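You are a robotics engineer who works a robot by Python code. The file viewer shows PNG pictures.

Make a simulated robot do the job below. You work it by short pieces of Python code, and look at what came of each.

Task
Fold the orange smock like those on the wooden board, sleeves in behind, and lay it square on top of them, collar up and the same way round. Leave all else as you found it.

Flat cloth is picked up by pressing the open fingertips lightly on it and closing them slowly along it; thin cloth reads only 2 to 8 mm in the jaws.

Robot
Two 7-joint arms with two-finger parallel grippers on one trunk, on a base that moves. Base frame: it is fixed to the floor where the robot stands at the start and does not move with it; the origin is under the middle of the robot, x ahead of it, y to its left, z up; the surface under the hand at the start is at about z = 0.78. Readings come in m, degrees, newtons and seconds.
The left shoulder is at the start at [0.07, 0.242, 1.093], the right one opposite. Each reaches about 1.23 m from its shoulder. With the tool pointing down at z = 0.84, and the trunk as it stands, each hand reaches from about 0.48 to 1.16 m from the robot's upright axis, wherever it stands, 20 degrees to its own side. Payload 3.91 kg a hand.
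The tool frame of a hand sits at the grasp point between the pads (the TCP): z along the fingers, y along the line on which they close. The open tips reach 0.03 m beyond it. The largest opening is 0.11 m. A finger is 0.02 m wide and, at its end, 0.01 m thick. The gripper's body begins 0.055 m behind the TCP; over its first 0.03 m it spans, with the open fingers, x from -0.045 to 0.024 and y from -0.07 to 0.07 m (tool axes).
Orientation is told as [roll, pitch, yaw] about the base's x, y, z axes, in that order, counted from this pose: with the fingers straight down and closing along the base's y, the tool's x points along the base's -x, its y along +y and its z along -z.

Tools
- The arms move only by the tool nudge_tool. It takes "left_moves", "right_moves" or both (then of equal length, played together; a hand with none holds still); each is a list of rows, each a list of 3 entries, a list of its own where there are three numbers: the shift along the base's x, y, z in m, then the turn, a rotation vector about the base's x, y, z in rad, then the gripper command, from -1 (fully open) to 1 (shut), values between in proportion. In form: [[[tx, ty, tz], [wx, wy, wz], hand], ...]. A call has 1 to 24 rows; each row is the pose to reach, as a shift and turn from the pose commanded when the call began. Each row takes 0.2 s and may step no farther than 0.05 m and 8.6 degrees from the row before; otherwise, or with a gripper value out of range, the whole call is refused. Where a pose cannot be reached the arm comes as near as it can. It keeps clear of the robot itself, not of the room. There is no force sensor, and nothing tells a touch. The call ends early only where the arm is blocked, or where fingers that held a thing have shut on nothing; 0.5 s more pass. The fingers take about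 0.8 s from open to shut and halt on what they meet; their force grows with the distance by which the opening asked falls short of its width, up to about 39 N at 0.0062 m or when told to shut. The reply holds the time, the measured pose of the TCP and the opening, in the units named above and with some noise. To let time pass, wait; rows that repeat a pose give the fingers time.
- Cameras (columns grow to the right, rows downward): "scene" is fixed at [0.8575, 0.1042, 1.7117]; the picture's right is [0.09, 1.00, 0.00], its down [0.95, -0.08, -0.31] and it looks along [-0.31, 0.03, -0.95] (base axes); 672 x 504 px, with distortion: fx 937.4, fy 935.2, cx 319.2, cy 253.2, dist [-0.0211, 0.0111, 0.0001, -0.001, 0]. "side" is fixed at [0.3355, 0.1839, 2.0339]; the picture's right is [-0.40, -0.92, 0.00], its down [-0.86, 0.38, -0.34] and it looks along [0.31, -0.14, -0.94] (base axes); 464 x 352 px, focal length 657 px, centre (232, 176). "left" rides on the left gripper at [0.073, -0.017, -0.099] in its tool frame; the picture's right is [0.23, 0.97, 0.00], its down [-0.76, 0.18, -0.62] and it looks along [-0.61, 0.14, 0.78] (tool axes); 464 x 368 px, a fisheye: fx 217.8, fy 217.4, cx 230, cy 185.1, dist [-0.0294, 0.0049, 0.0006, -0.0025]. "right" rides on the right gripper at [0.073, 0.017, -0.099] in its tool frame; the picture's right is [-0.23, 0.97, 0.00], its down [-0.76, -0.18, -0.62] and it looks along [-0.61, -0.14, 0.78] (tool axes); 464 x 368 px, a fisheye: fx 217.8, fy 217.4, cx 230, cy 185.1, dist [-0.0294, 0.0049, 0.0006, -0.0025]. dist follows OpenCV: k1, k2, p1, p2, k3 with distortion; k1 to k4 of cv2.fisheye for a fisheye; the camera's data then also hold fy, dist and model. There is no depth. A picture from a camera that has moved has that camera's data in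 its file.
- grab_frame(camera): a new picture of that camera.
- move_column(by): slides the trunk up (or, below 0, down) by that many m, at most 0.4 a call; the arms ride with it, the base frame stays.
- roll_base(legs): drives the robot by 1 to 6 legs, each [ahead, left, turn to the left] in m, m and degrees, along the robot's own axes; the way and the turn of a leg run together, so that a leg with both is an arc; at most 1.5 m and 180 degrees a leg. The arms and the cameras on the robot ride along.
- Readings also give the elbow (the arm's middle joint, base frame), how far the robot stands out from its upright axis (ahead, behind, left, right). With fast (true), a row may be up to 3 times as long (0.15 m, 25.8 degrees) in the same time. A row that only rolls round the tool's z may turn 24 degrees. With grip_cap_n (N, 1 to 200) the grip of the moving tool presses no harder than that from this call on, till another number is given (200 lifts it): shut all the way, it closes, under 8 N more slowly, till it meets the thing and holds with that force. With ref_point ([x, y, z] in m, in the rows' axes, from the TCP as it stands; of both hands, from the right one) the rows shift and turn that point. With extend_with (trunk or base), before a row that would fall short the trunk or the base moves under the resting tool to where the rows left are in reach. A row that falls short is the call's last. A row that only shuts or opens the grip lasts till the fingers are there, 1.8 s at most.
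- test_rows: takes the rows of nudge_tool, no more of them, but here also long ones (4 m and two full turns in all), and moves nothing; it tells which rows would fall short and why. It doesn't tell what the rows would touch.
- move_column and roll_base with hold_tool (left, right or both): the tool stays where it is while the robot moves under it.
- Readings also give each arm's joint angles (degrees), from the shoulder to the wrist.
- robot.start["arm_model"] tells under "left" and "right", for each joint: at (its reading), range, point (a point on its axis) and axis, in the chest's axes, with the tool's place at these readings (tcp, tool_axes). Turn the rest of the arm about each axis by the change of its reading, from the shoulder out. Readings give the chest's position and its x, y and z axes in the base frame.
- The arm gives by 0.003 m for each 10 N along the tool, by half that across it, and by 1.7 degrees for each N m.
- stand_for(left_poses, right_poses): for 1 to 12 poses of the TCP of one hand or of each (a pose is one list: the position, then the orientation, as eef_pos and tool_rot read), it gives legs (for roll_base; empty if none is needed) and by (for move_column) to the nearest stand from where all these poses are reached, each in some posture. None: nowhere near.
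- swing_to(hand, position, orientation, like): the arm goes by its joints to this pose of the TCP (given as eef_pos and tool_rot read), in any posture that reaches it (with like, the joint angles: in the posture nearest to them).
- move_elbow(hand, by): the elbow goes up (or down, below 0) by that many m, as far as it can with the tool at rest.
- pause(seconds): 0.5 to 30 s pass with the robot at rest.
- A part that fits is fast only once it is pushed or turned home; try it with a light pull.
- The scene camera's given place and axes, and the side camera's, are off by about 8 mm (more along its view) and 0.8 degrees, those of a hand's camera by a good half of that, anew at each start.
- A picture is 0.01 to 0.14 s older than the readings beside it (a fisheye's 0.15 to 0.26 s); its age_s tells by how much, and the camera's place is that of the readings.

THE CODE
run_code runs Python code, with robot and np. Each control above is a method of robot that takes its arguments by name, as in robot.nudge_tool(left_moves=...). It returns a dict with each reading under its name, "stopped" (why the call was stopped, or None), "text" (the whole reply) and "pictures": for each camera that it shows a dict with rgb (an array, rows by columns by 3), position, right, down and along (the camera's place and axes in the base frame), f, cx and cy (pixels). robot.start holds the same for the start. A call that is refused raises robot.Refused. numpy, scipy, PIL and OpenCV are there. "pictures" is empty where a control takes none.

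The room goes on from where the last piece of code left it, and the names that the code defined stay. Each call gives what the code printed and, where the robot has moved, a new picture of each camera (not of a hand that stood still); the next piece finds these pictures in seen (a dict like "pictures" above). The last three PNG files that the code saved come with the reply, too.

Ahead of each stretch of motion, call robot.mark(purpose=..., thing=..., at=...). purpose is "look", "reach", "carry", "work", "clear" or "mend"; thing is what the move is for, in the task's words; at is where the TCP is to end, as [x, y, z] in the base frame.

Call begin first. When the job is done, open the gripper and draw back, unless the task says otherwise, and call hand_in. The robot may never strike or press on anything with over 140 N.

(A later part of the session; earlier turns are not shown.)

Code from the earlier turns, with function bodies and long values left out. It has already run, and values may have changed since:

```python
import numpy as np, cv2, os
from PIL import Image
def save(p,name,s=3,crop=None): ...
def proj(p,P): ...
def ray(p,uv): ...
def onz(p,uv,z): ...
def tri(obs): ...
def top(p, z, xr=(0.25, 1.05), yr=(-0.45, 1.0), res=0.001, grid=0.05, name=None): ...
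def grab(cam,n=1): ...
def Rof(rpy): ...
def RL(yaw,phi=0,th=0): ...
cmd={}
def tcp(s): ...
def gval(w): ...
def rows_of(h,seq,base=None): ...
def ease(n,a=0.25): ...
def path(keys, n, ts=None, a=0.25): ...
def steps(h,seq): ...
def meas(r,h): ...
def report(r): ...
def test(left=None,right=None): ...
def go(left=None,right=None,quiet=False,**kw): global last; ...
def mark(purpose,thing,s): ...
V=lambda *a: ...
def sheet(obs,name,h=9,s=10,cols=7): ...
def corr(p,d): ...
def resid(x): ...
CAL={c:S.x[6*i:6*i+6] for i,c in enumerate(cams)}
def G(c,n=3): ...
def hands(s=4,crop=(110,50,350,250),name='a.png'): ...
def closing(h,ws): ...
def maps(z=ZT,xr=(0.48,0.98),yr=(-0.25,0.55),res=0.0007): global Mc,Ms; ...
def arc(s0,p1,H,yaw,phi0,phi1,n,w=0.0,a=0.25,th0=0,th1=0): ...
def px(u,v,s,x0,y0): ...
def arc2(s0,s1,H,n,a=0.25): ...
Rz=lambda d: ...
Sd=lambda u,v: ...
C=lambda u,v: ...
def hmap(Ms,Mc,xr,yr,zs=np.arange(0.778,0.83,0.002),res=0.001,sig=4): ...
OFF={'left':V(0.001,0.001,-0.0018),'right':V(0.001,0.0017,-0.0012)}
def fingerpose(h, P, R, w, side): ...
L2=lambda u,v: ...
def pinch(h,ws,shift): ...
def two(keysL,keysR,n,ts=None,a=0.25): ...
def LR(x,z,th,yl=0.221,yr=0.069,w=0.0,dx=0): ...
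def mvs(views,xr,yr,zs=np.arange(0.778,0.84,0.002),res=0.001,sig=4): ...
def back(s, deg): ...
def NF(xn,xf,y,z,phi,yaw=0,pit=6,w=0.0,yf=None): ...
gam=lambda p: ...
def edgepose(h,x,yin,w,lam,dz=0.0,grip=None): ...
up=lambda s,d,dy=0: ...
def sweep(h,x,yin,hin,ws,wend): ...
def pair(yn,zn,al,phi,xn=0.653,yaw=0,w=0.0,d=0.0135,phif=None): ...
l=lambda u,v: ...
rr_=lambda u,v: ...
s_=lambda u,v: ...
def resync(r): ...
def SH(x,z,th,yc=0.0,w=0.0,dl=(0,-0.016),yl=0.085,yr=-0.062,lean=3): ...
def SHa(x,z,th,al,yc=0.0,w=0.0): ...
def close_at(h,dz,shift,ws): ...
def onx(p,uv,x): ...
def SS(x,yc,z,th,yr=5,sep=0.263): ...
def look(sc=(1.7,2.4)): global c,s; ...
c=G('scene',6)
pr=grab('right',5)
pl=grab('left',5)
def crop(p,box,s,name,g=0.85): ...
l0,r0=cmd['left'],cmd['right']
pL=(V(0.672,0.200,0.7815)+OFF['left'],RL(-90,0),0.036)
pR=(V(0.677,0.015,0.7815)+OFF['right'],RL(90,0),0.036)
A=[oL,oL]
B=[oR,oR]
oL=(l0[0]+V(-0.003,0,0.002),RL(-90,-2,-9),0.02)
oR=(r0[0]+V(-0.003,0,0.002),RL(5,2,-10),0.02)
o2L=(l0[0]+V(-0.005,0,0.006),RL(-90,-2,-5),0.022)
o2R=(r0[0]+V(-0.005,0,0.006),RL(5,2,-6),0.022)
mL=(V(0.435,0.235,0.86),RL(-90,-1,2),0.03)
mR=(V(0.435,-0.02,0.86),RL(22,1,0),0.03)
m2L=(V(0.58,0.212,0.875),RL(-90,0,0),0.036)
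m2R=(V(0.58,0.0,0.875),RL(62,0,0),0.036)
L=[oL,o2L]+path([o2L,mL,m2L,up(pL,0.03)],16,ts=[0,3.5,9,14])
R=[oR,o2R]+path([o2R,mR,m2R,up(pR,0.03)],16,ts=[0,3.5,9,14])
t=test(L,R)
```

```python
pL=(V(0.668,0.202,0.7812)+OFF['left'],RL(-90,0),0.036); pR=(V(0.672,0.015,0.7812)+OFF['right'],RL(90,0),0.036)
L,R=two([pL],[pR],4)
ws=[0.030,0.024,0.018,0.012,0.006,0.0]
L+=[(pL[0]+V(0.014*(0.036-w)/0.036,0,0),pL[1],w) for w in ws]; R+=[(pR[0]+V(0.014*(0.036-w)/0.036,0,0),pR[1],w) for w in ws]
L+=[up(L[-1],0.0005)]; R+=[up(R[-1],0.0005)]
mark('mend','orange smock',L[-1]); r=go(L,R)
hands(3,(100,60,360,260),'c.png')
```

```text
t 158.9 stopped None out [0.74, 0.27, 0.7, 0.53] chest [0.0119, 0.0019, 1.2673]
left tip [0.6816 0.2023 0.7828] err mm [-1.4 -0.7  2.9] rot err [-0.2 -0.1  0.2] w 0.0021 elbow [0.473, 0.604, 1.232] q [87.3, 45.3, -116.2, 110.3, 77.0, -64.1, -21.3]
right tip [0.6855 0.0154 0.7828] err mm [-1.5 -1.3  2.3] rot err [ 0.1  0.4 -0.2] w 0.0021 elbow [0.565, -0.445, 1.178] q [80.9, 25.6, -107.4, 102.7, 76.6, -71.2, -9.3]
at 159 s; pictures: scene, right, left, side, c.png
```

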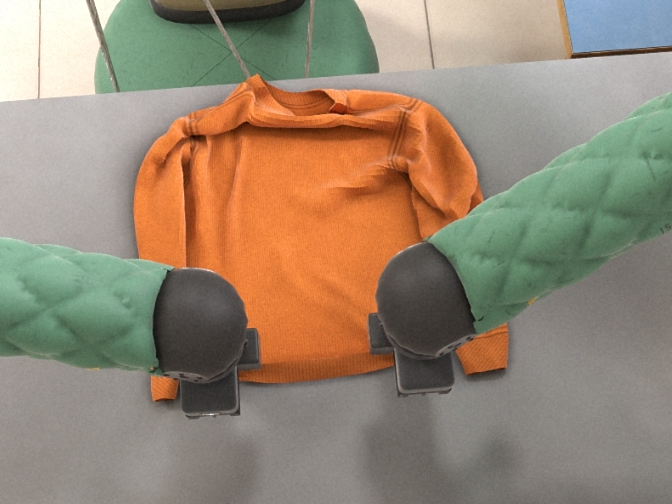

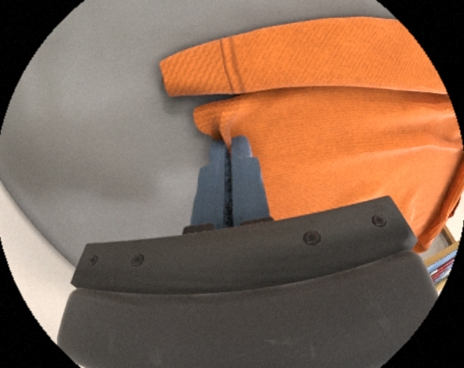

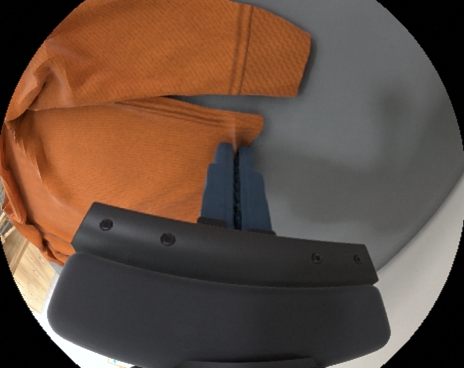

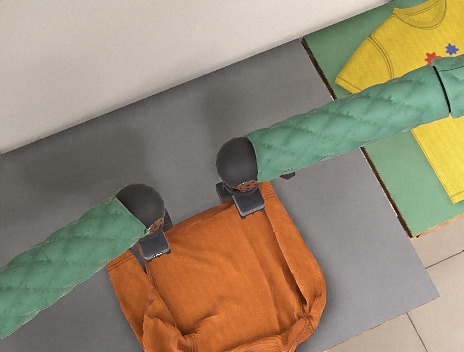

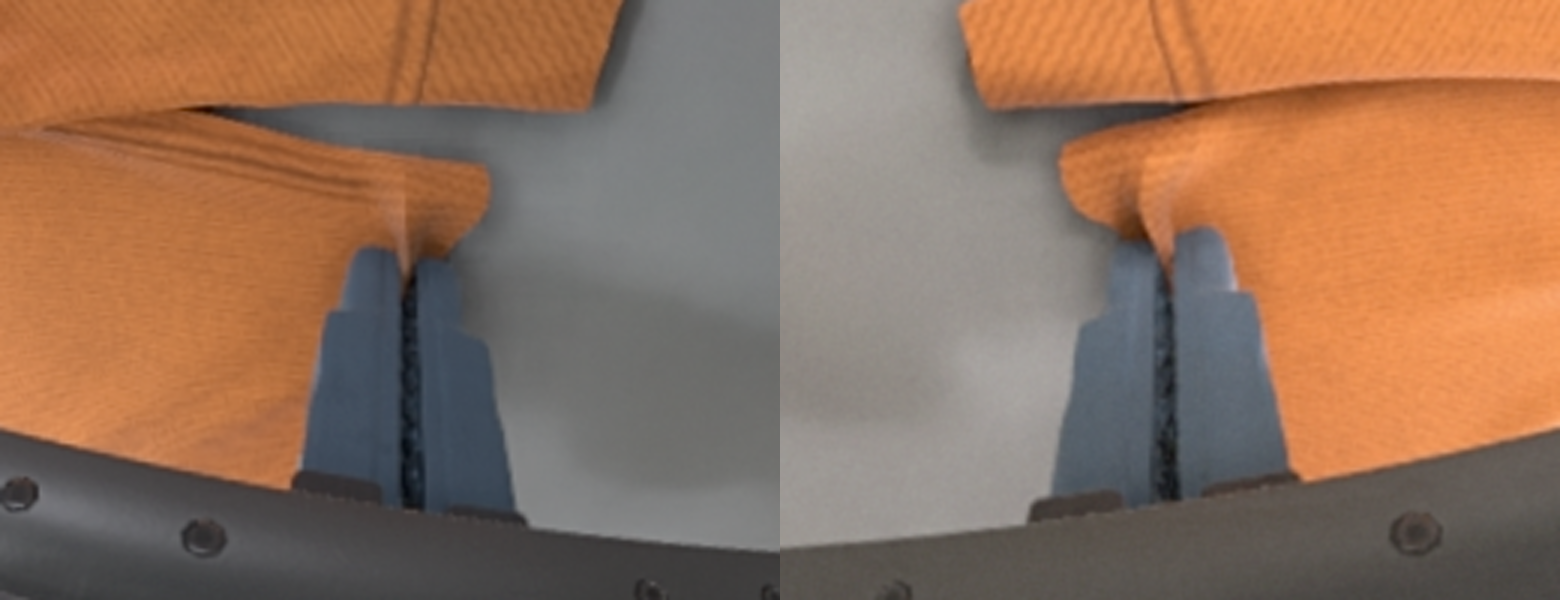

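```python
eL=(V(0.782,0.206,0.787),RL(-90,0,8),0.0); eR=(V(0.782,0.015,0.787),RL(90,0,8),0.0)
L,R=two([(V(0.70,0.2035,0.788),RL(-90,0,2),0.0),eL],[(V(0.703,0.0165,0.788),RL(90,0,2),0.0),eR],8)
mark('mend','orange smock',eL); r=go(L,R); maps(0.782,(0.34,0.88),(-0.2,0.45)); hands(2,(0,0,464,368),'c.png')
```

```text
t 161.1 stopped None out [0.88, 0.27, 0.65, 0.5] chest [0.0141, 0.0019, 1.2678]
left tip [0.7804 0.2051 0.7899] err mm [-1.6 -0.9  2.9] rot err [-0.2 -0.1 -0.1] w 0.0021 elbow [0.511, 0.555, 1.228] q [86.6, 38.9, -112.7, 92.7, 92.2, -69.5, -37.3]
right tip [0.7811 0.0138 0.7887] err mm [-0.9 -1.2  1.7] rot err [-0.1  0.  -0.1] w 0.0021 elbow [0.578, -0.407, 1.175] q [80.5, 21.5, -104.0, 85.6, 89.1, -75.1, -25.4]
at 161 s; pictures: scene, right, left, side, a.png, b.png, c.png
```

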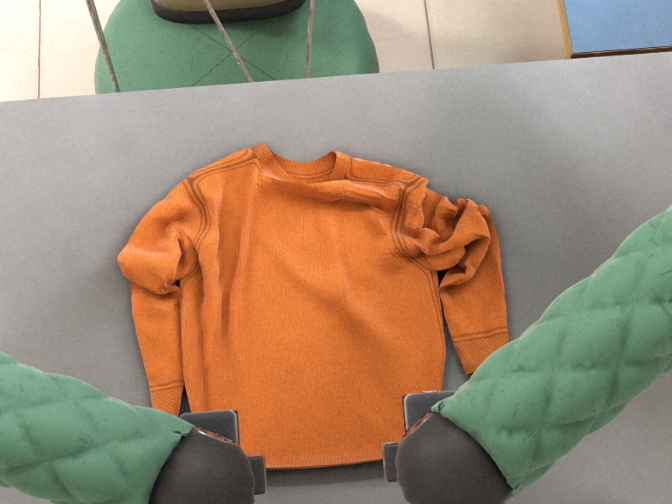

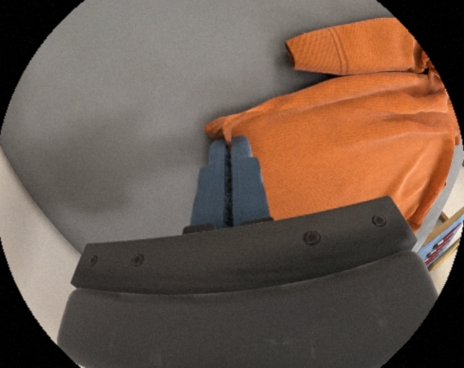

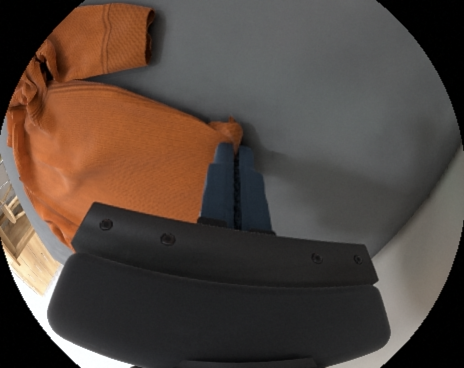

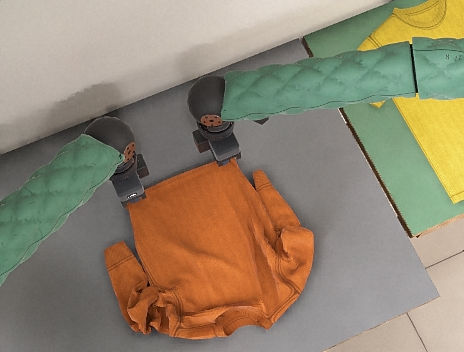

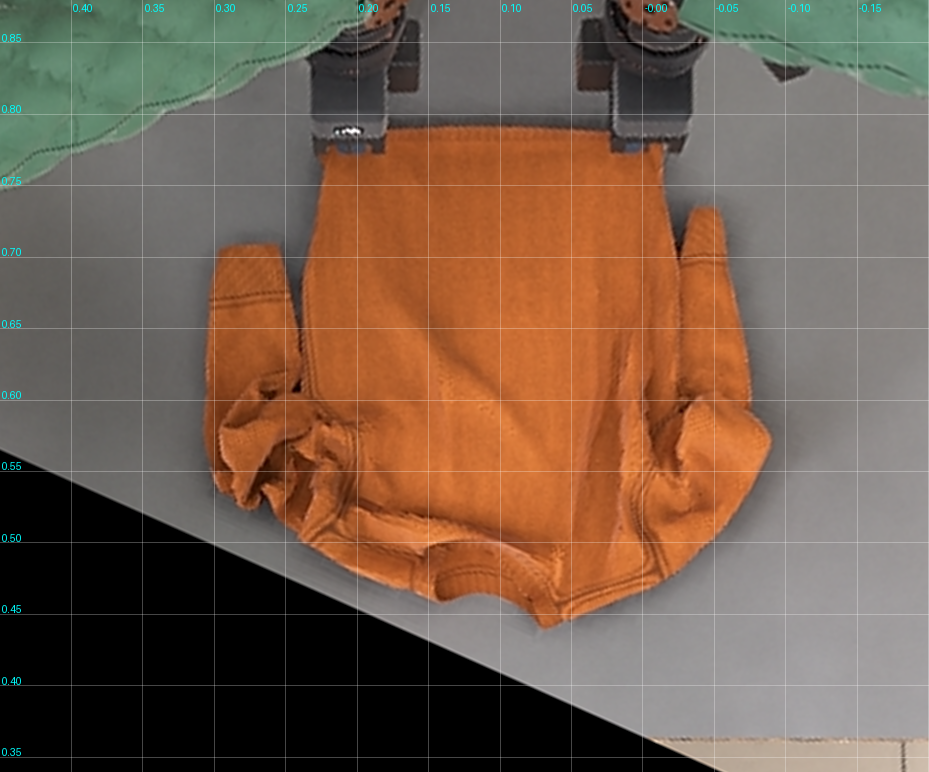

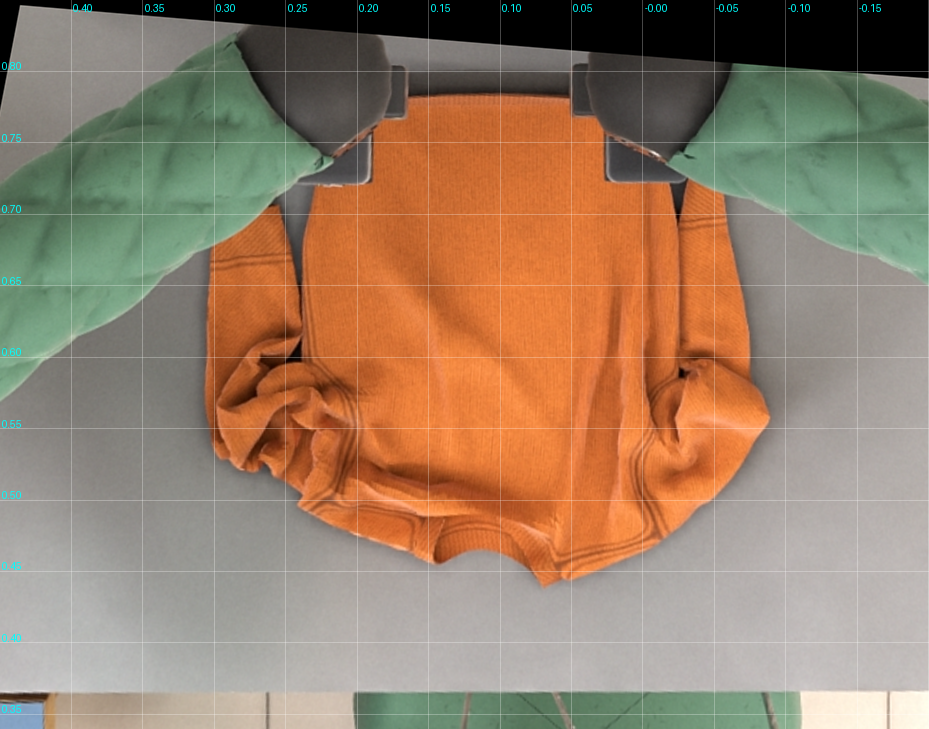

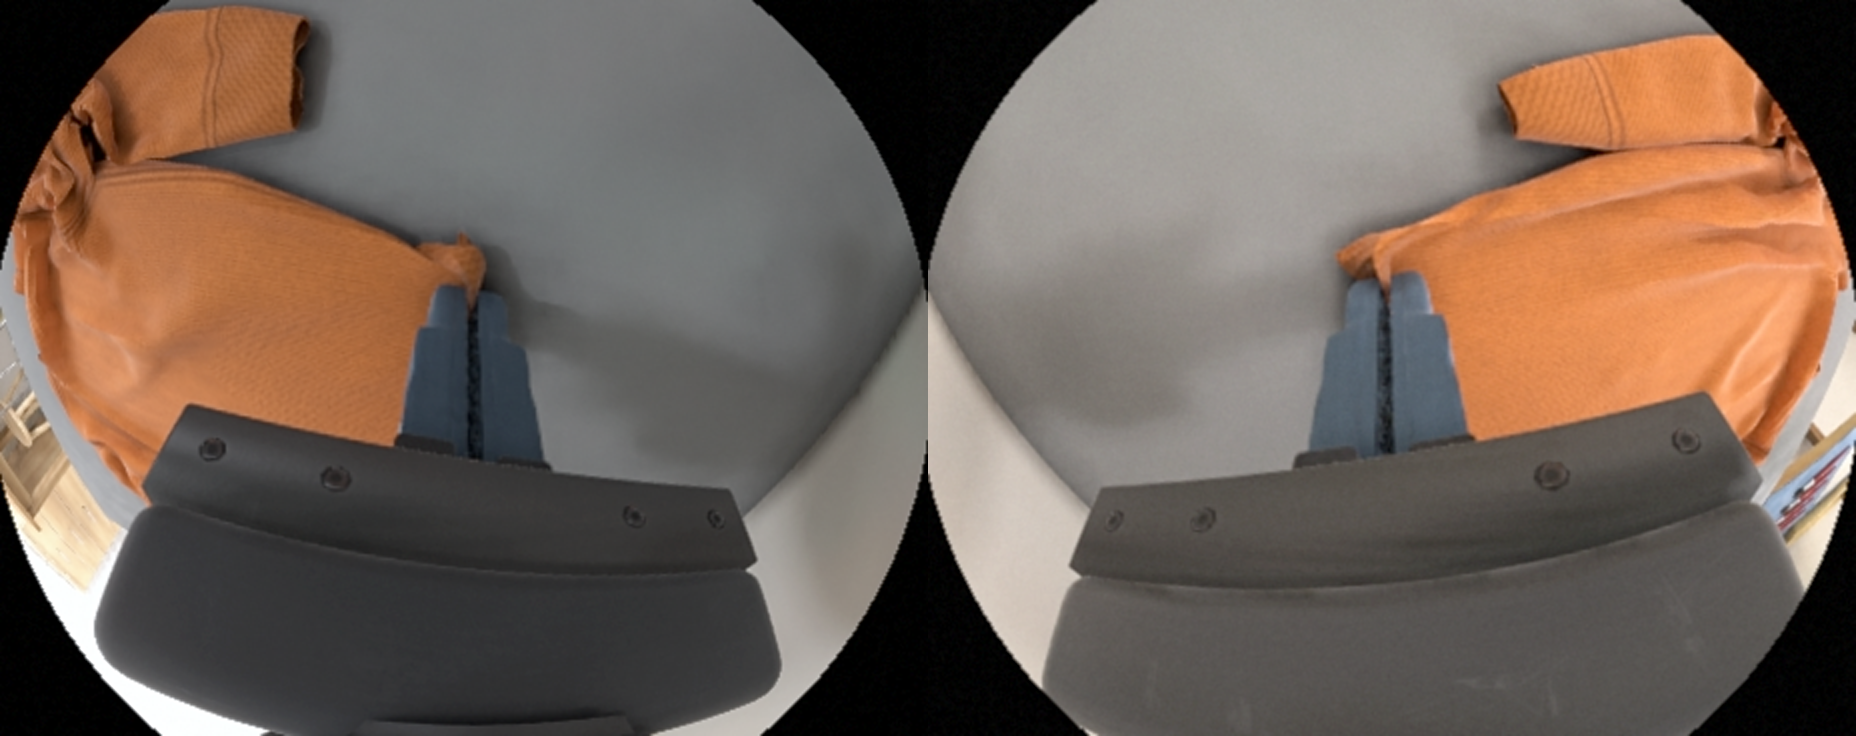

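```python
c=G('scene',6); pr=grab('right',5); pl=grab('left',5); s=G('side',6)
crop(c,(150,380,470,504),5,'a.png')
Image.fromarray(np.hstack([crop(pl,(130,60,280,200),6,None),crop(pr,(180,60,330,200),6,None)])).save('b.png')
crop(s,(90,130,330,352),5,'c.png');
```

```text
at 161 s; pictures: a.png, b.png, c.png
```

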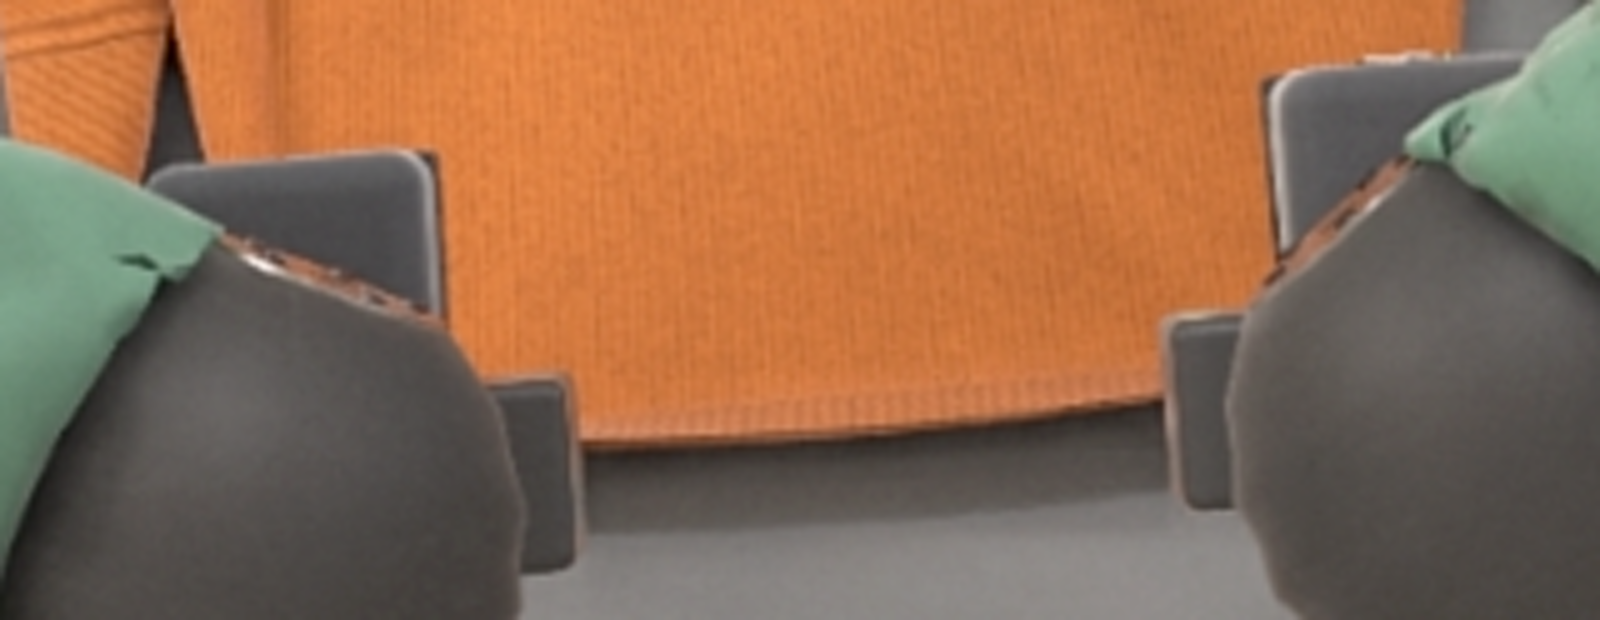

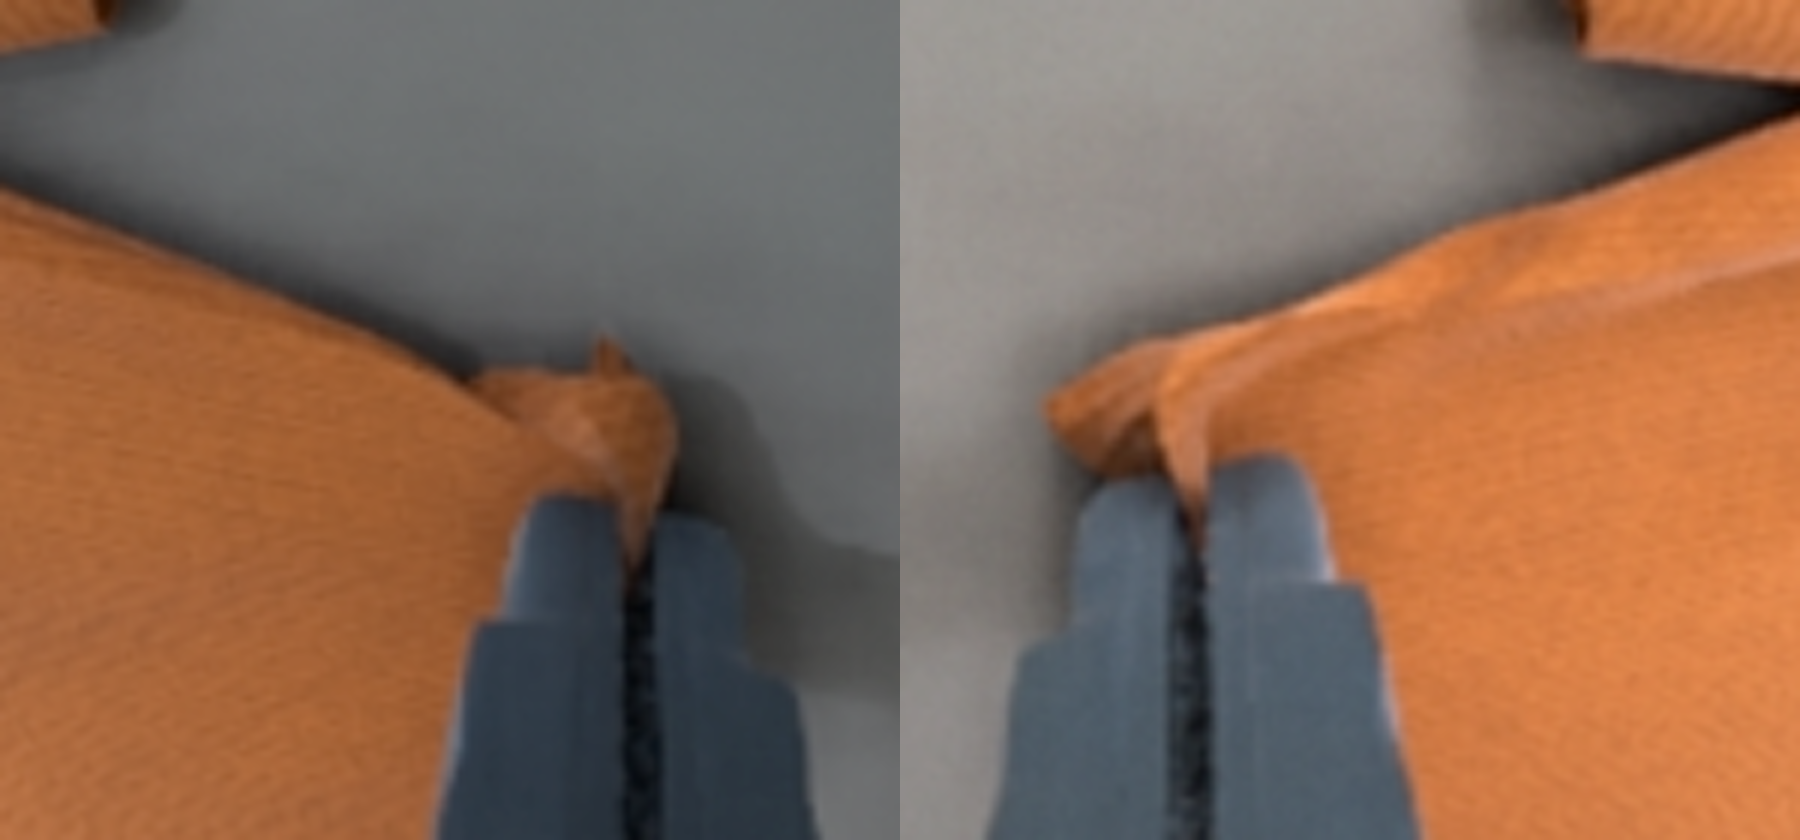

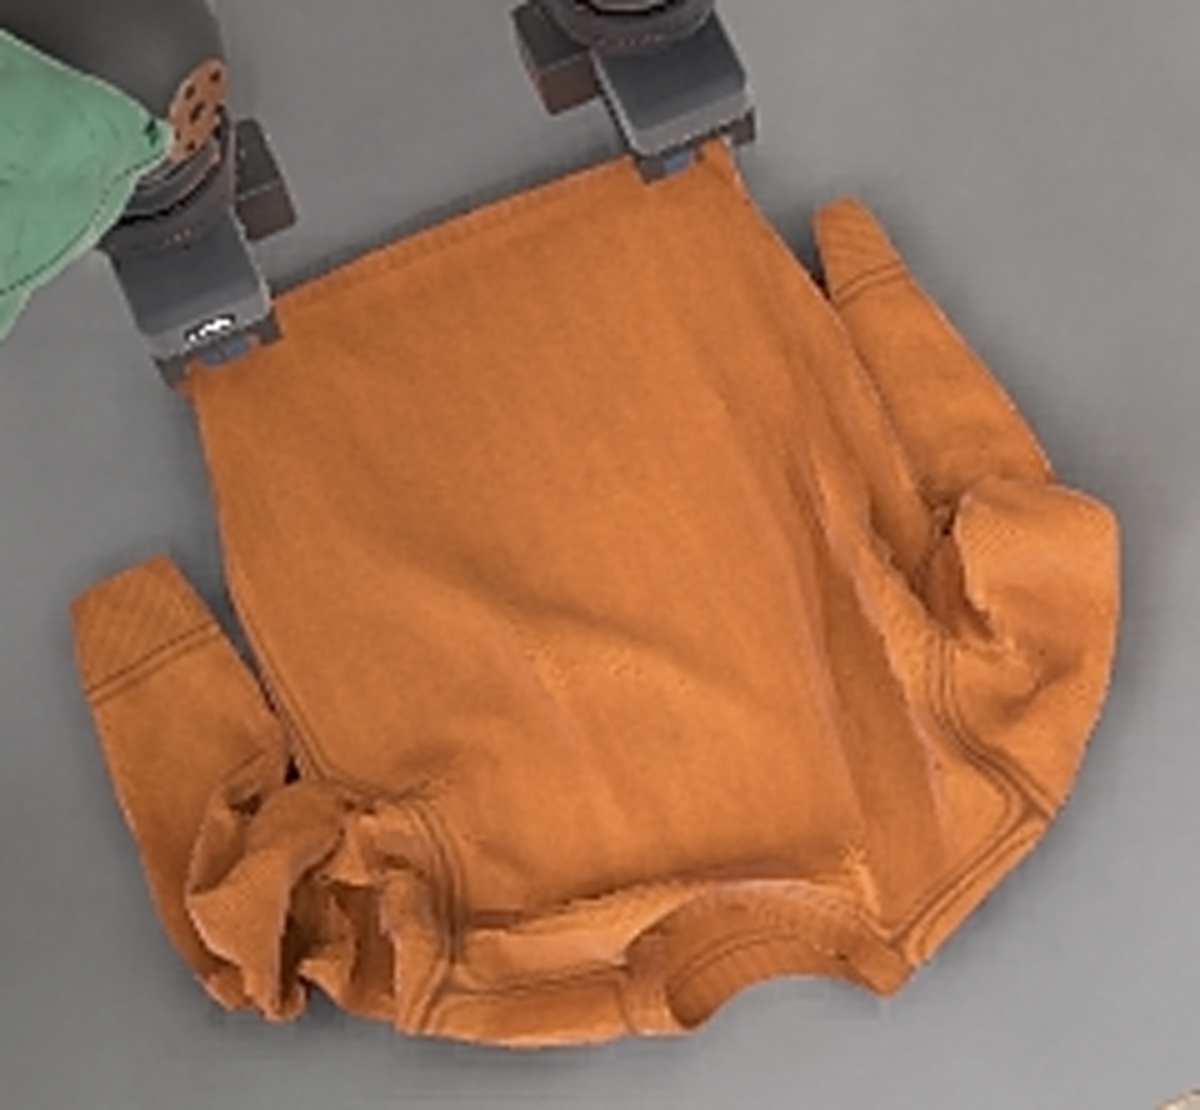

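```python
l0,r0=cmd['left'],cmd['right']
def relq(s,yaw):
    T=s[0]
    return [(T+V(-0.008,0,0.001),RL(yaw,0,4),0.0),(T+V(-0.020,0,0.0),RL(yaw,0,0),0.0),(T+V(-0.022,0,-0.001),RL(yaw,0,0),0.016),(T+V(-0.019,0,0.001),RL(yaw,0,0),0.030)]
A=relq(l0,-90); B=relq(r0,90)
cL=(V(0.684,0.276,0.7812)+OFF['left'],RL(-90,0),0.036); cR=(V(0.708,-0.045,0.7812)+OFF['right'],RL(90,0),0.036)
L=A+path([A[-1],(V(0.755,0.213,0.825),RL(-90,0),0.036),(V(0.715,0.255,0.835),RL(-90,0),0.036),up(cL,0.03)],8,ts=[0,2,4,6])
R=B+path([B[-1],(V(0.757,0.009,0.825),RL(90,0),0.036),(V(0.728,-0.027,0.835),RL(90,0),0.036),up(cR,0.03)],8,ts=[0,2,4,6])
print(steps('left',L),steps('right',R))
mark('reach','cuffs of the orange smock',up(cL,0.03)); r=go(L,R); maps(0.782,(0.34,0.88),(-0.2,0.45)); hands(2,(0,0,464,368),'c.png')
```

```text
(np.float64(0.0307), np.float64(4.0)) (np.float64(0.0242), np.float64(4.0))
t 163.9 stopped None out [0.76, 0.27, 0.75, 0.58] chest [0.0128, 0.0021, 1.2686]
left tip [0.6842 0.2762 0.8111] err mm [-0.8 -0.8  1.7] rot err [-0.  -0.2 -0.2] w 0.0361 elbow [0.4261, 0.651, 1.257] q [90.8, 52.5, -117.6, 111.7, 79.0, -64.6, -28.5]
right tip [ 0.708  -0.0445  0.8109] err mm [-1.  -1.2  0.9] rot err [ 0.   0.3 -0.1] w 0.0361 elbow [0.546, -0.494, 1.202] q [83.2, 31.4, -107.0, 104.3, 78.5, -71.6, -14.2]
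at 164 s; pictures: scene, right, left, side, a.png, b.png, c.png
```

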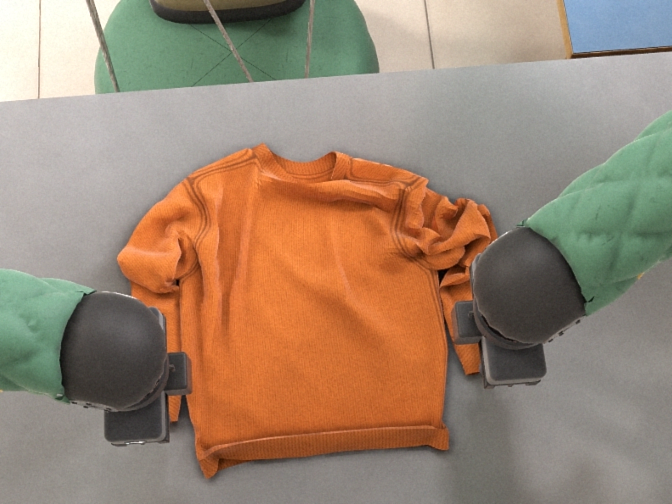

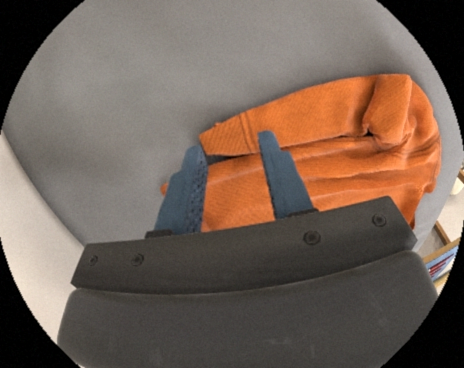

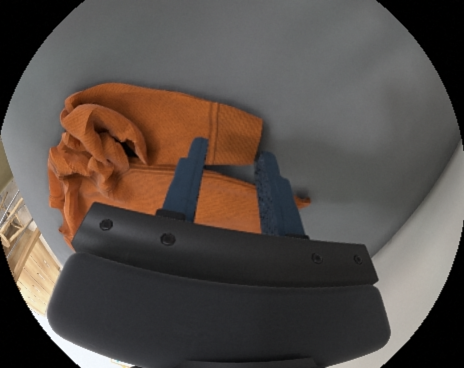

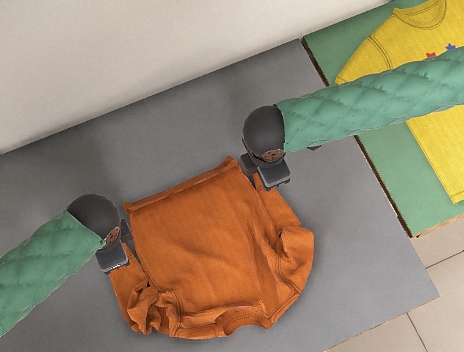

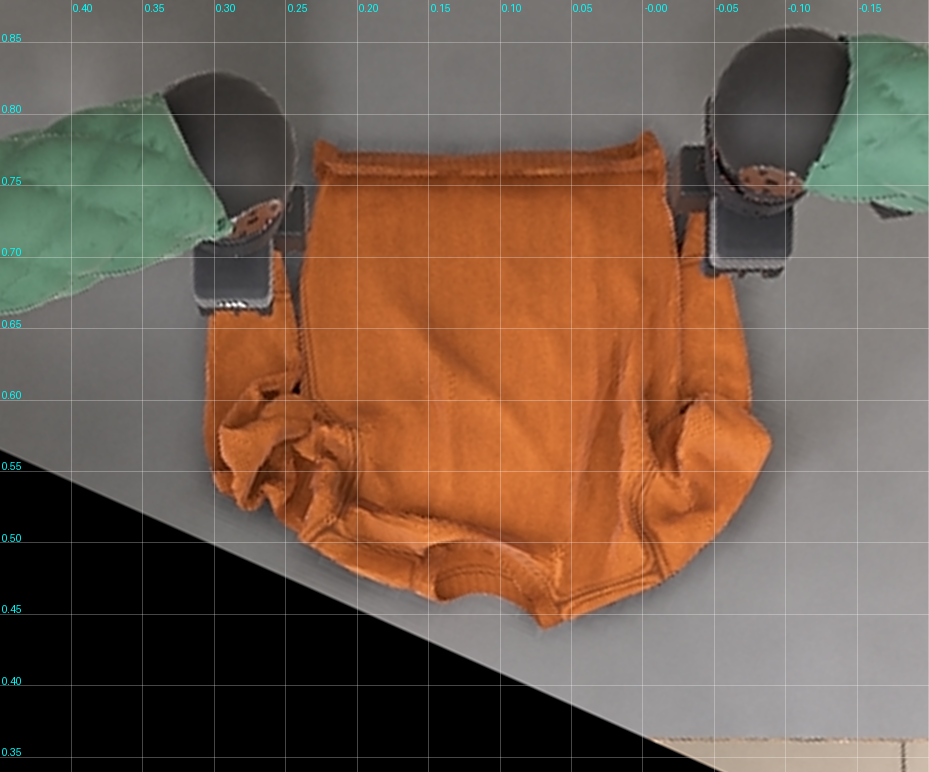

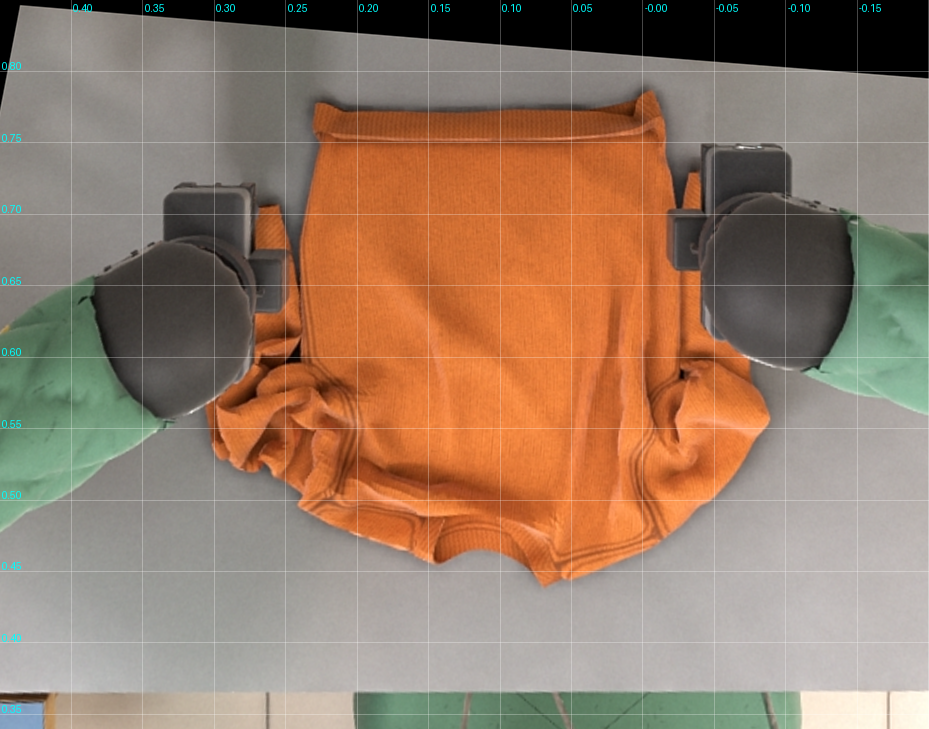

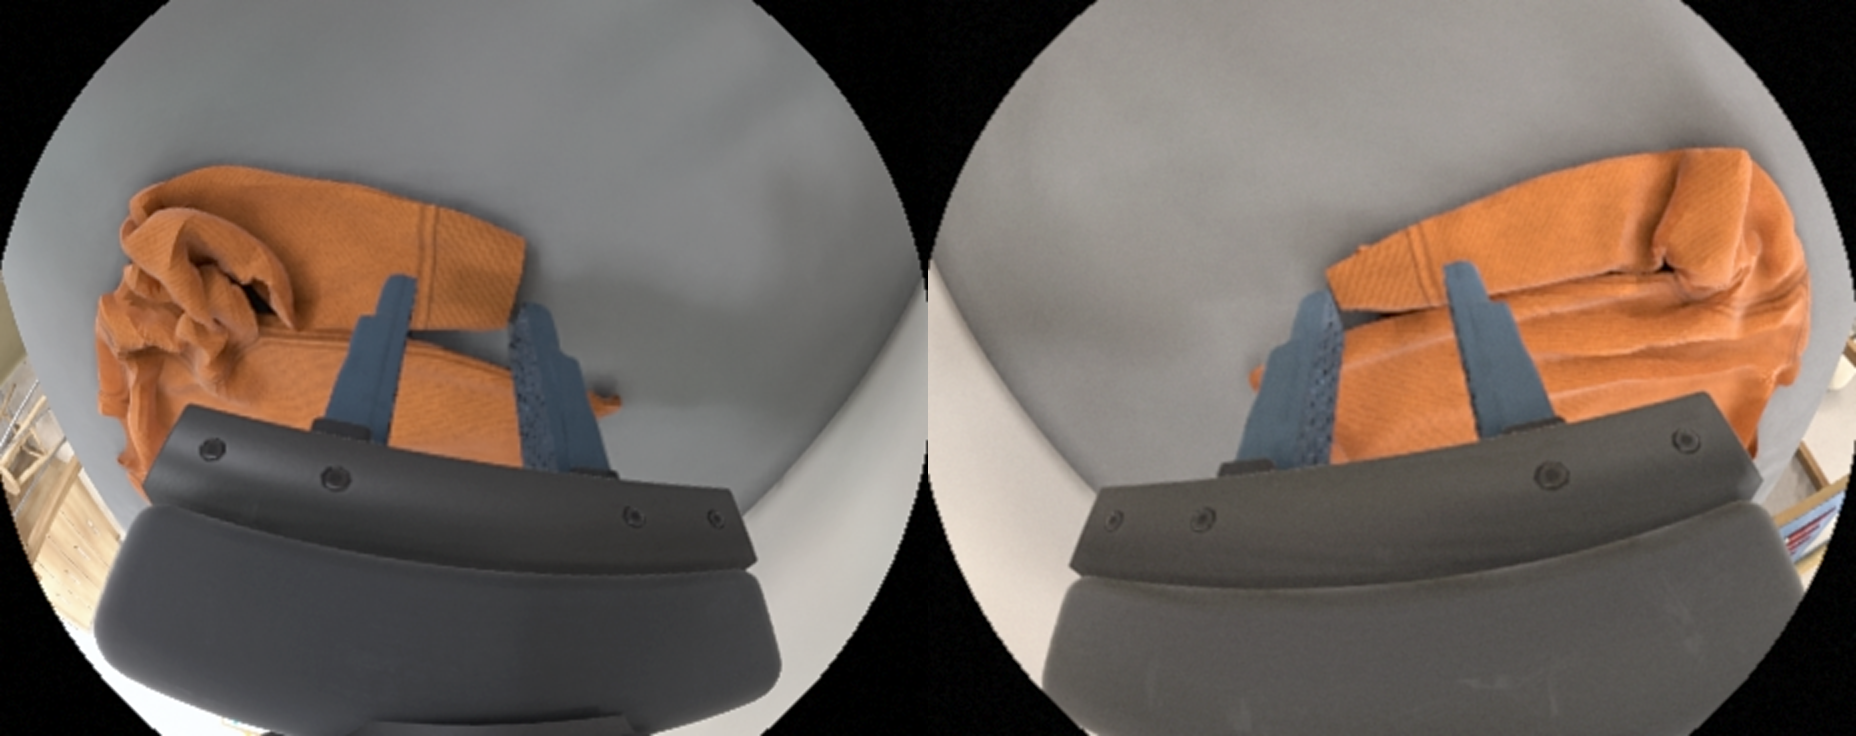

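```python
p0=robot.start['pictures']
print(p0.keys())
import copy
ps=corr(p0['side'],CAL['side']); pc=corr(p0['scene'],CAL['scene'])
top(ps,0.782,(0.40,0.98),(-0.30,0.60),0.0007,name='a.png'); top(pc,0.782,(0.40,0.85),(-0.30,0.60),0.0007,name='b.png');
```

```text
dict_keys(['scene', 'right', 'left', 'side'])
at 164 s; pictures: a.png, b.png
```

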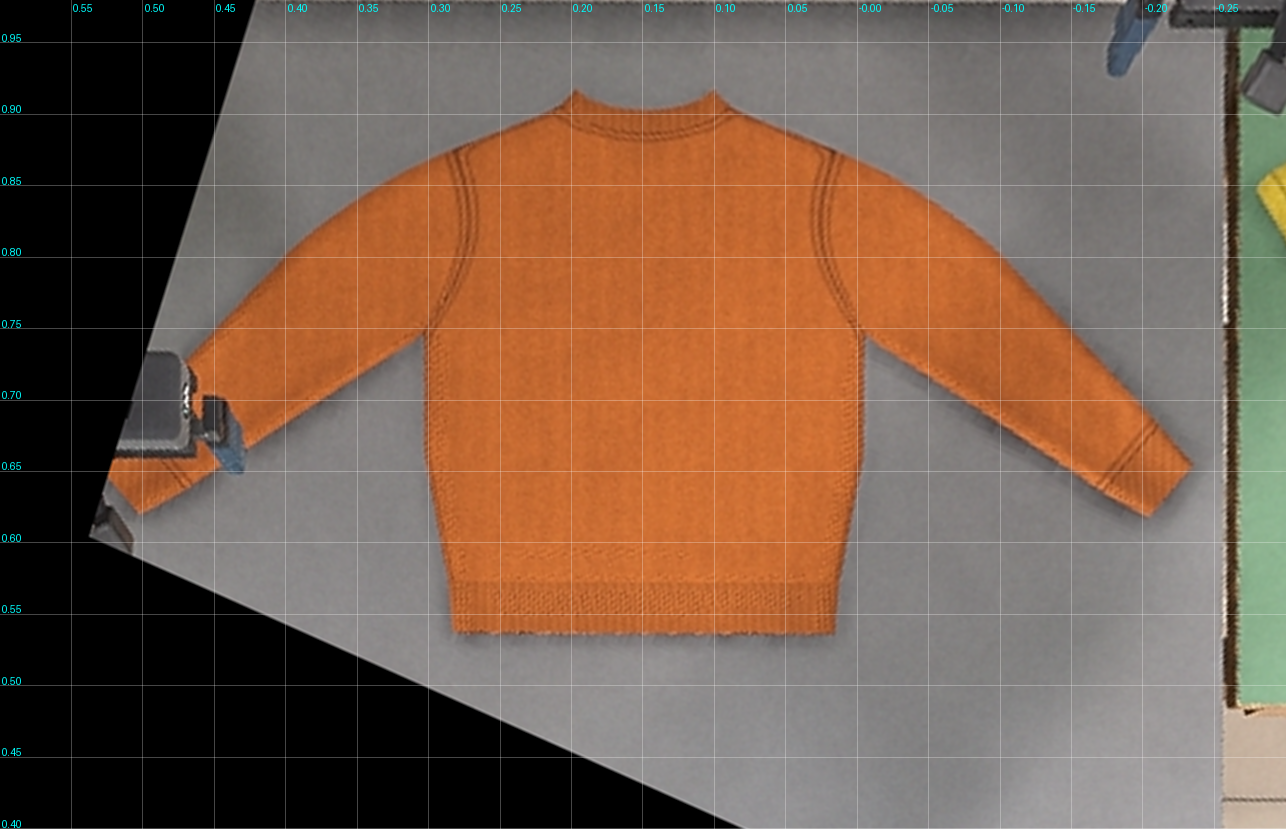

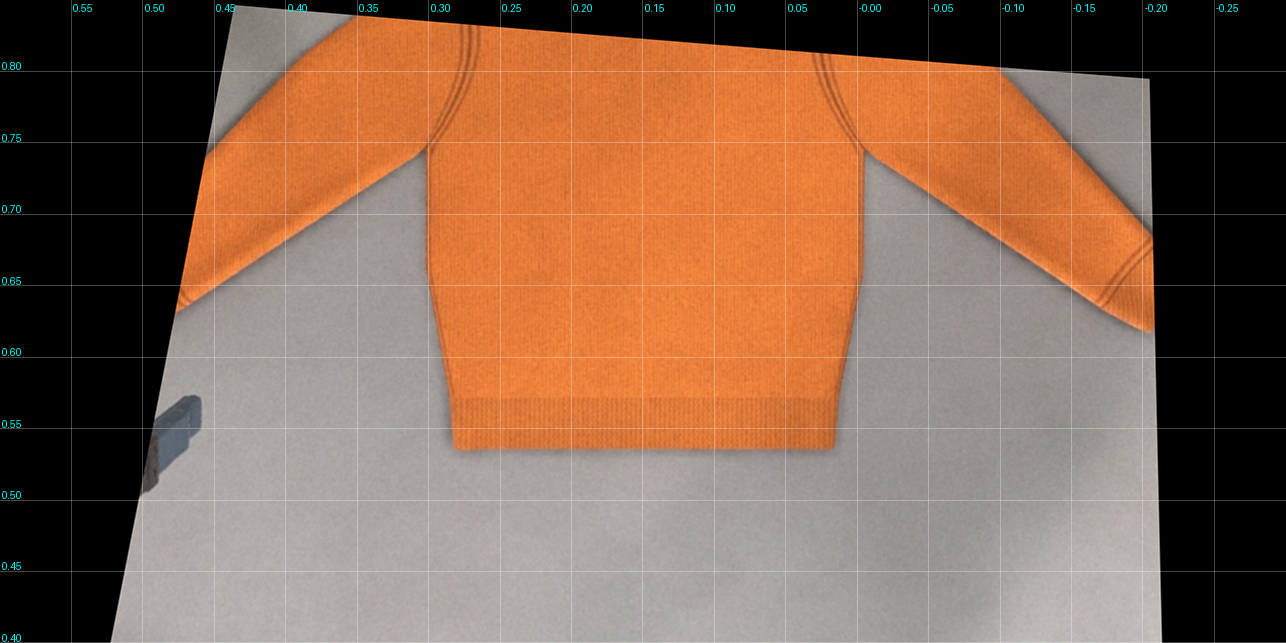

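```python
cL=(V(0.683,0.276,0.7812)+OFF['left'],RL(-90,0),0.036); cR=(V(0.707,-0.044,0.7812)+OFF['right'],RL(90,0),0.036)
L,R=two([cL],[cR],4)
ws=[0.030,0.024,0.018,0.012,0.006,0.0]
L+=[(cL[0]+V(0.008*(0.036-w)/0.036,0,0),cL[1],w) for w in ws]; R+=[(cR[0]+V(0.008*(0.036-w)/0.036,0,0),cR[1],w) for w in ws]
L+=[up(L[-1],0.0005)]; R+=[up(R[-1],0.0005)]
mark('reach','cuffs of the orange smock',L[-1]); r=go(L,R)
if min(r['left_grip_width'],r['right_grip_width'])>0.0015:
    kL=[(V(0.715,0.305,0.815),RL(-75,0),0.0),(V(0.705,0.385,0.815),RL(-45,-5),0.0),(V(0.635,0.445,0.80),RL(-18,-10),0.0)]
    kR=[(V(0.728,-0.078,0.815),RL(75,0),0.0),(V(0.708,-0.168,0.815),RL(45,5),0.0),(V(0.635,-0.229,0.80),RL(18,10),0.0)]
    L,R=two(kL,kR,13); print(steps('left',L),steps('right',R)); t=test(L,R); print(t)
    if 'every row' in t:
        mark('mend','sleeves of the orange smock',L[-1]); r=go(L,R)
maps(0.782,(0.34,0.88),(-0.3,0.52)); hands(2,(0,0,464,368),'c.png')
```

```text
t 166.6 stopped None out [0.77, 0.27, 0.74, 0.57] chest [0.0112, 0.0019, 1.2686]
left tip [0.6901 0.2758 0.7832] err mm [-1.9 -1.2  3.3] rot err [-0.2  0.1 -0.1] w 0.0048 elbow [0.433, 0.644, 1.241] q [88.2, 51.3, -117.3, 109.0, 78.3, -63.0, -29.2]
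right tip [ 0.7145 -0.0436  0.7843] err mm [-1.5 -1.3  3.8] rot err [-0.2  0.3 -0.1] w 0.0046 elbow [0.547, -0.486, 1.185] q [81.2, 30.4, -107.2, 101.7, 77.4, -70.6, -15.4]
(np.float64(0.0243), np.float64(6.95)) (np.float64(0.0249), np.float64(6.95))
every row is in reach
t 169.6 stopped None out [0.7, 0.27, 0.84, 0.76] chest [0.0099, 0.0014, 1.2674]
left tip [0.6338 0.4437 0.8015] err mm [-1.2 -1.3  1.5] rot err [-0.2  0.   0. ] w 0.0042 elbow [0.263, 0.748, 1.243] q [87.3, 72.6, -114.9, 110.8, 87.4, -58.1, 18.8]
right tip [ 0.6343 -0.2304  0.8019] err mm [-0.7 -1.4  1.9] rot err [-0.   0.1  0.1] w 0.0029 elbow [0.384, -0.676, 1.186] q [76.8, 57.0, -102.9, 116.9, 76.7, -63.3, 43.7]
at 170 s; pictures: scene, right, left, side, a.png, b.png, c.png
```

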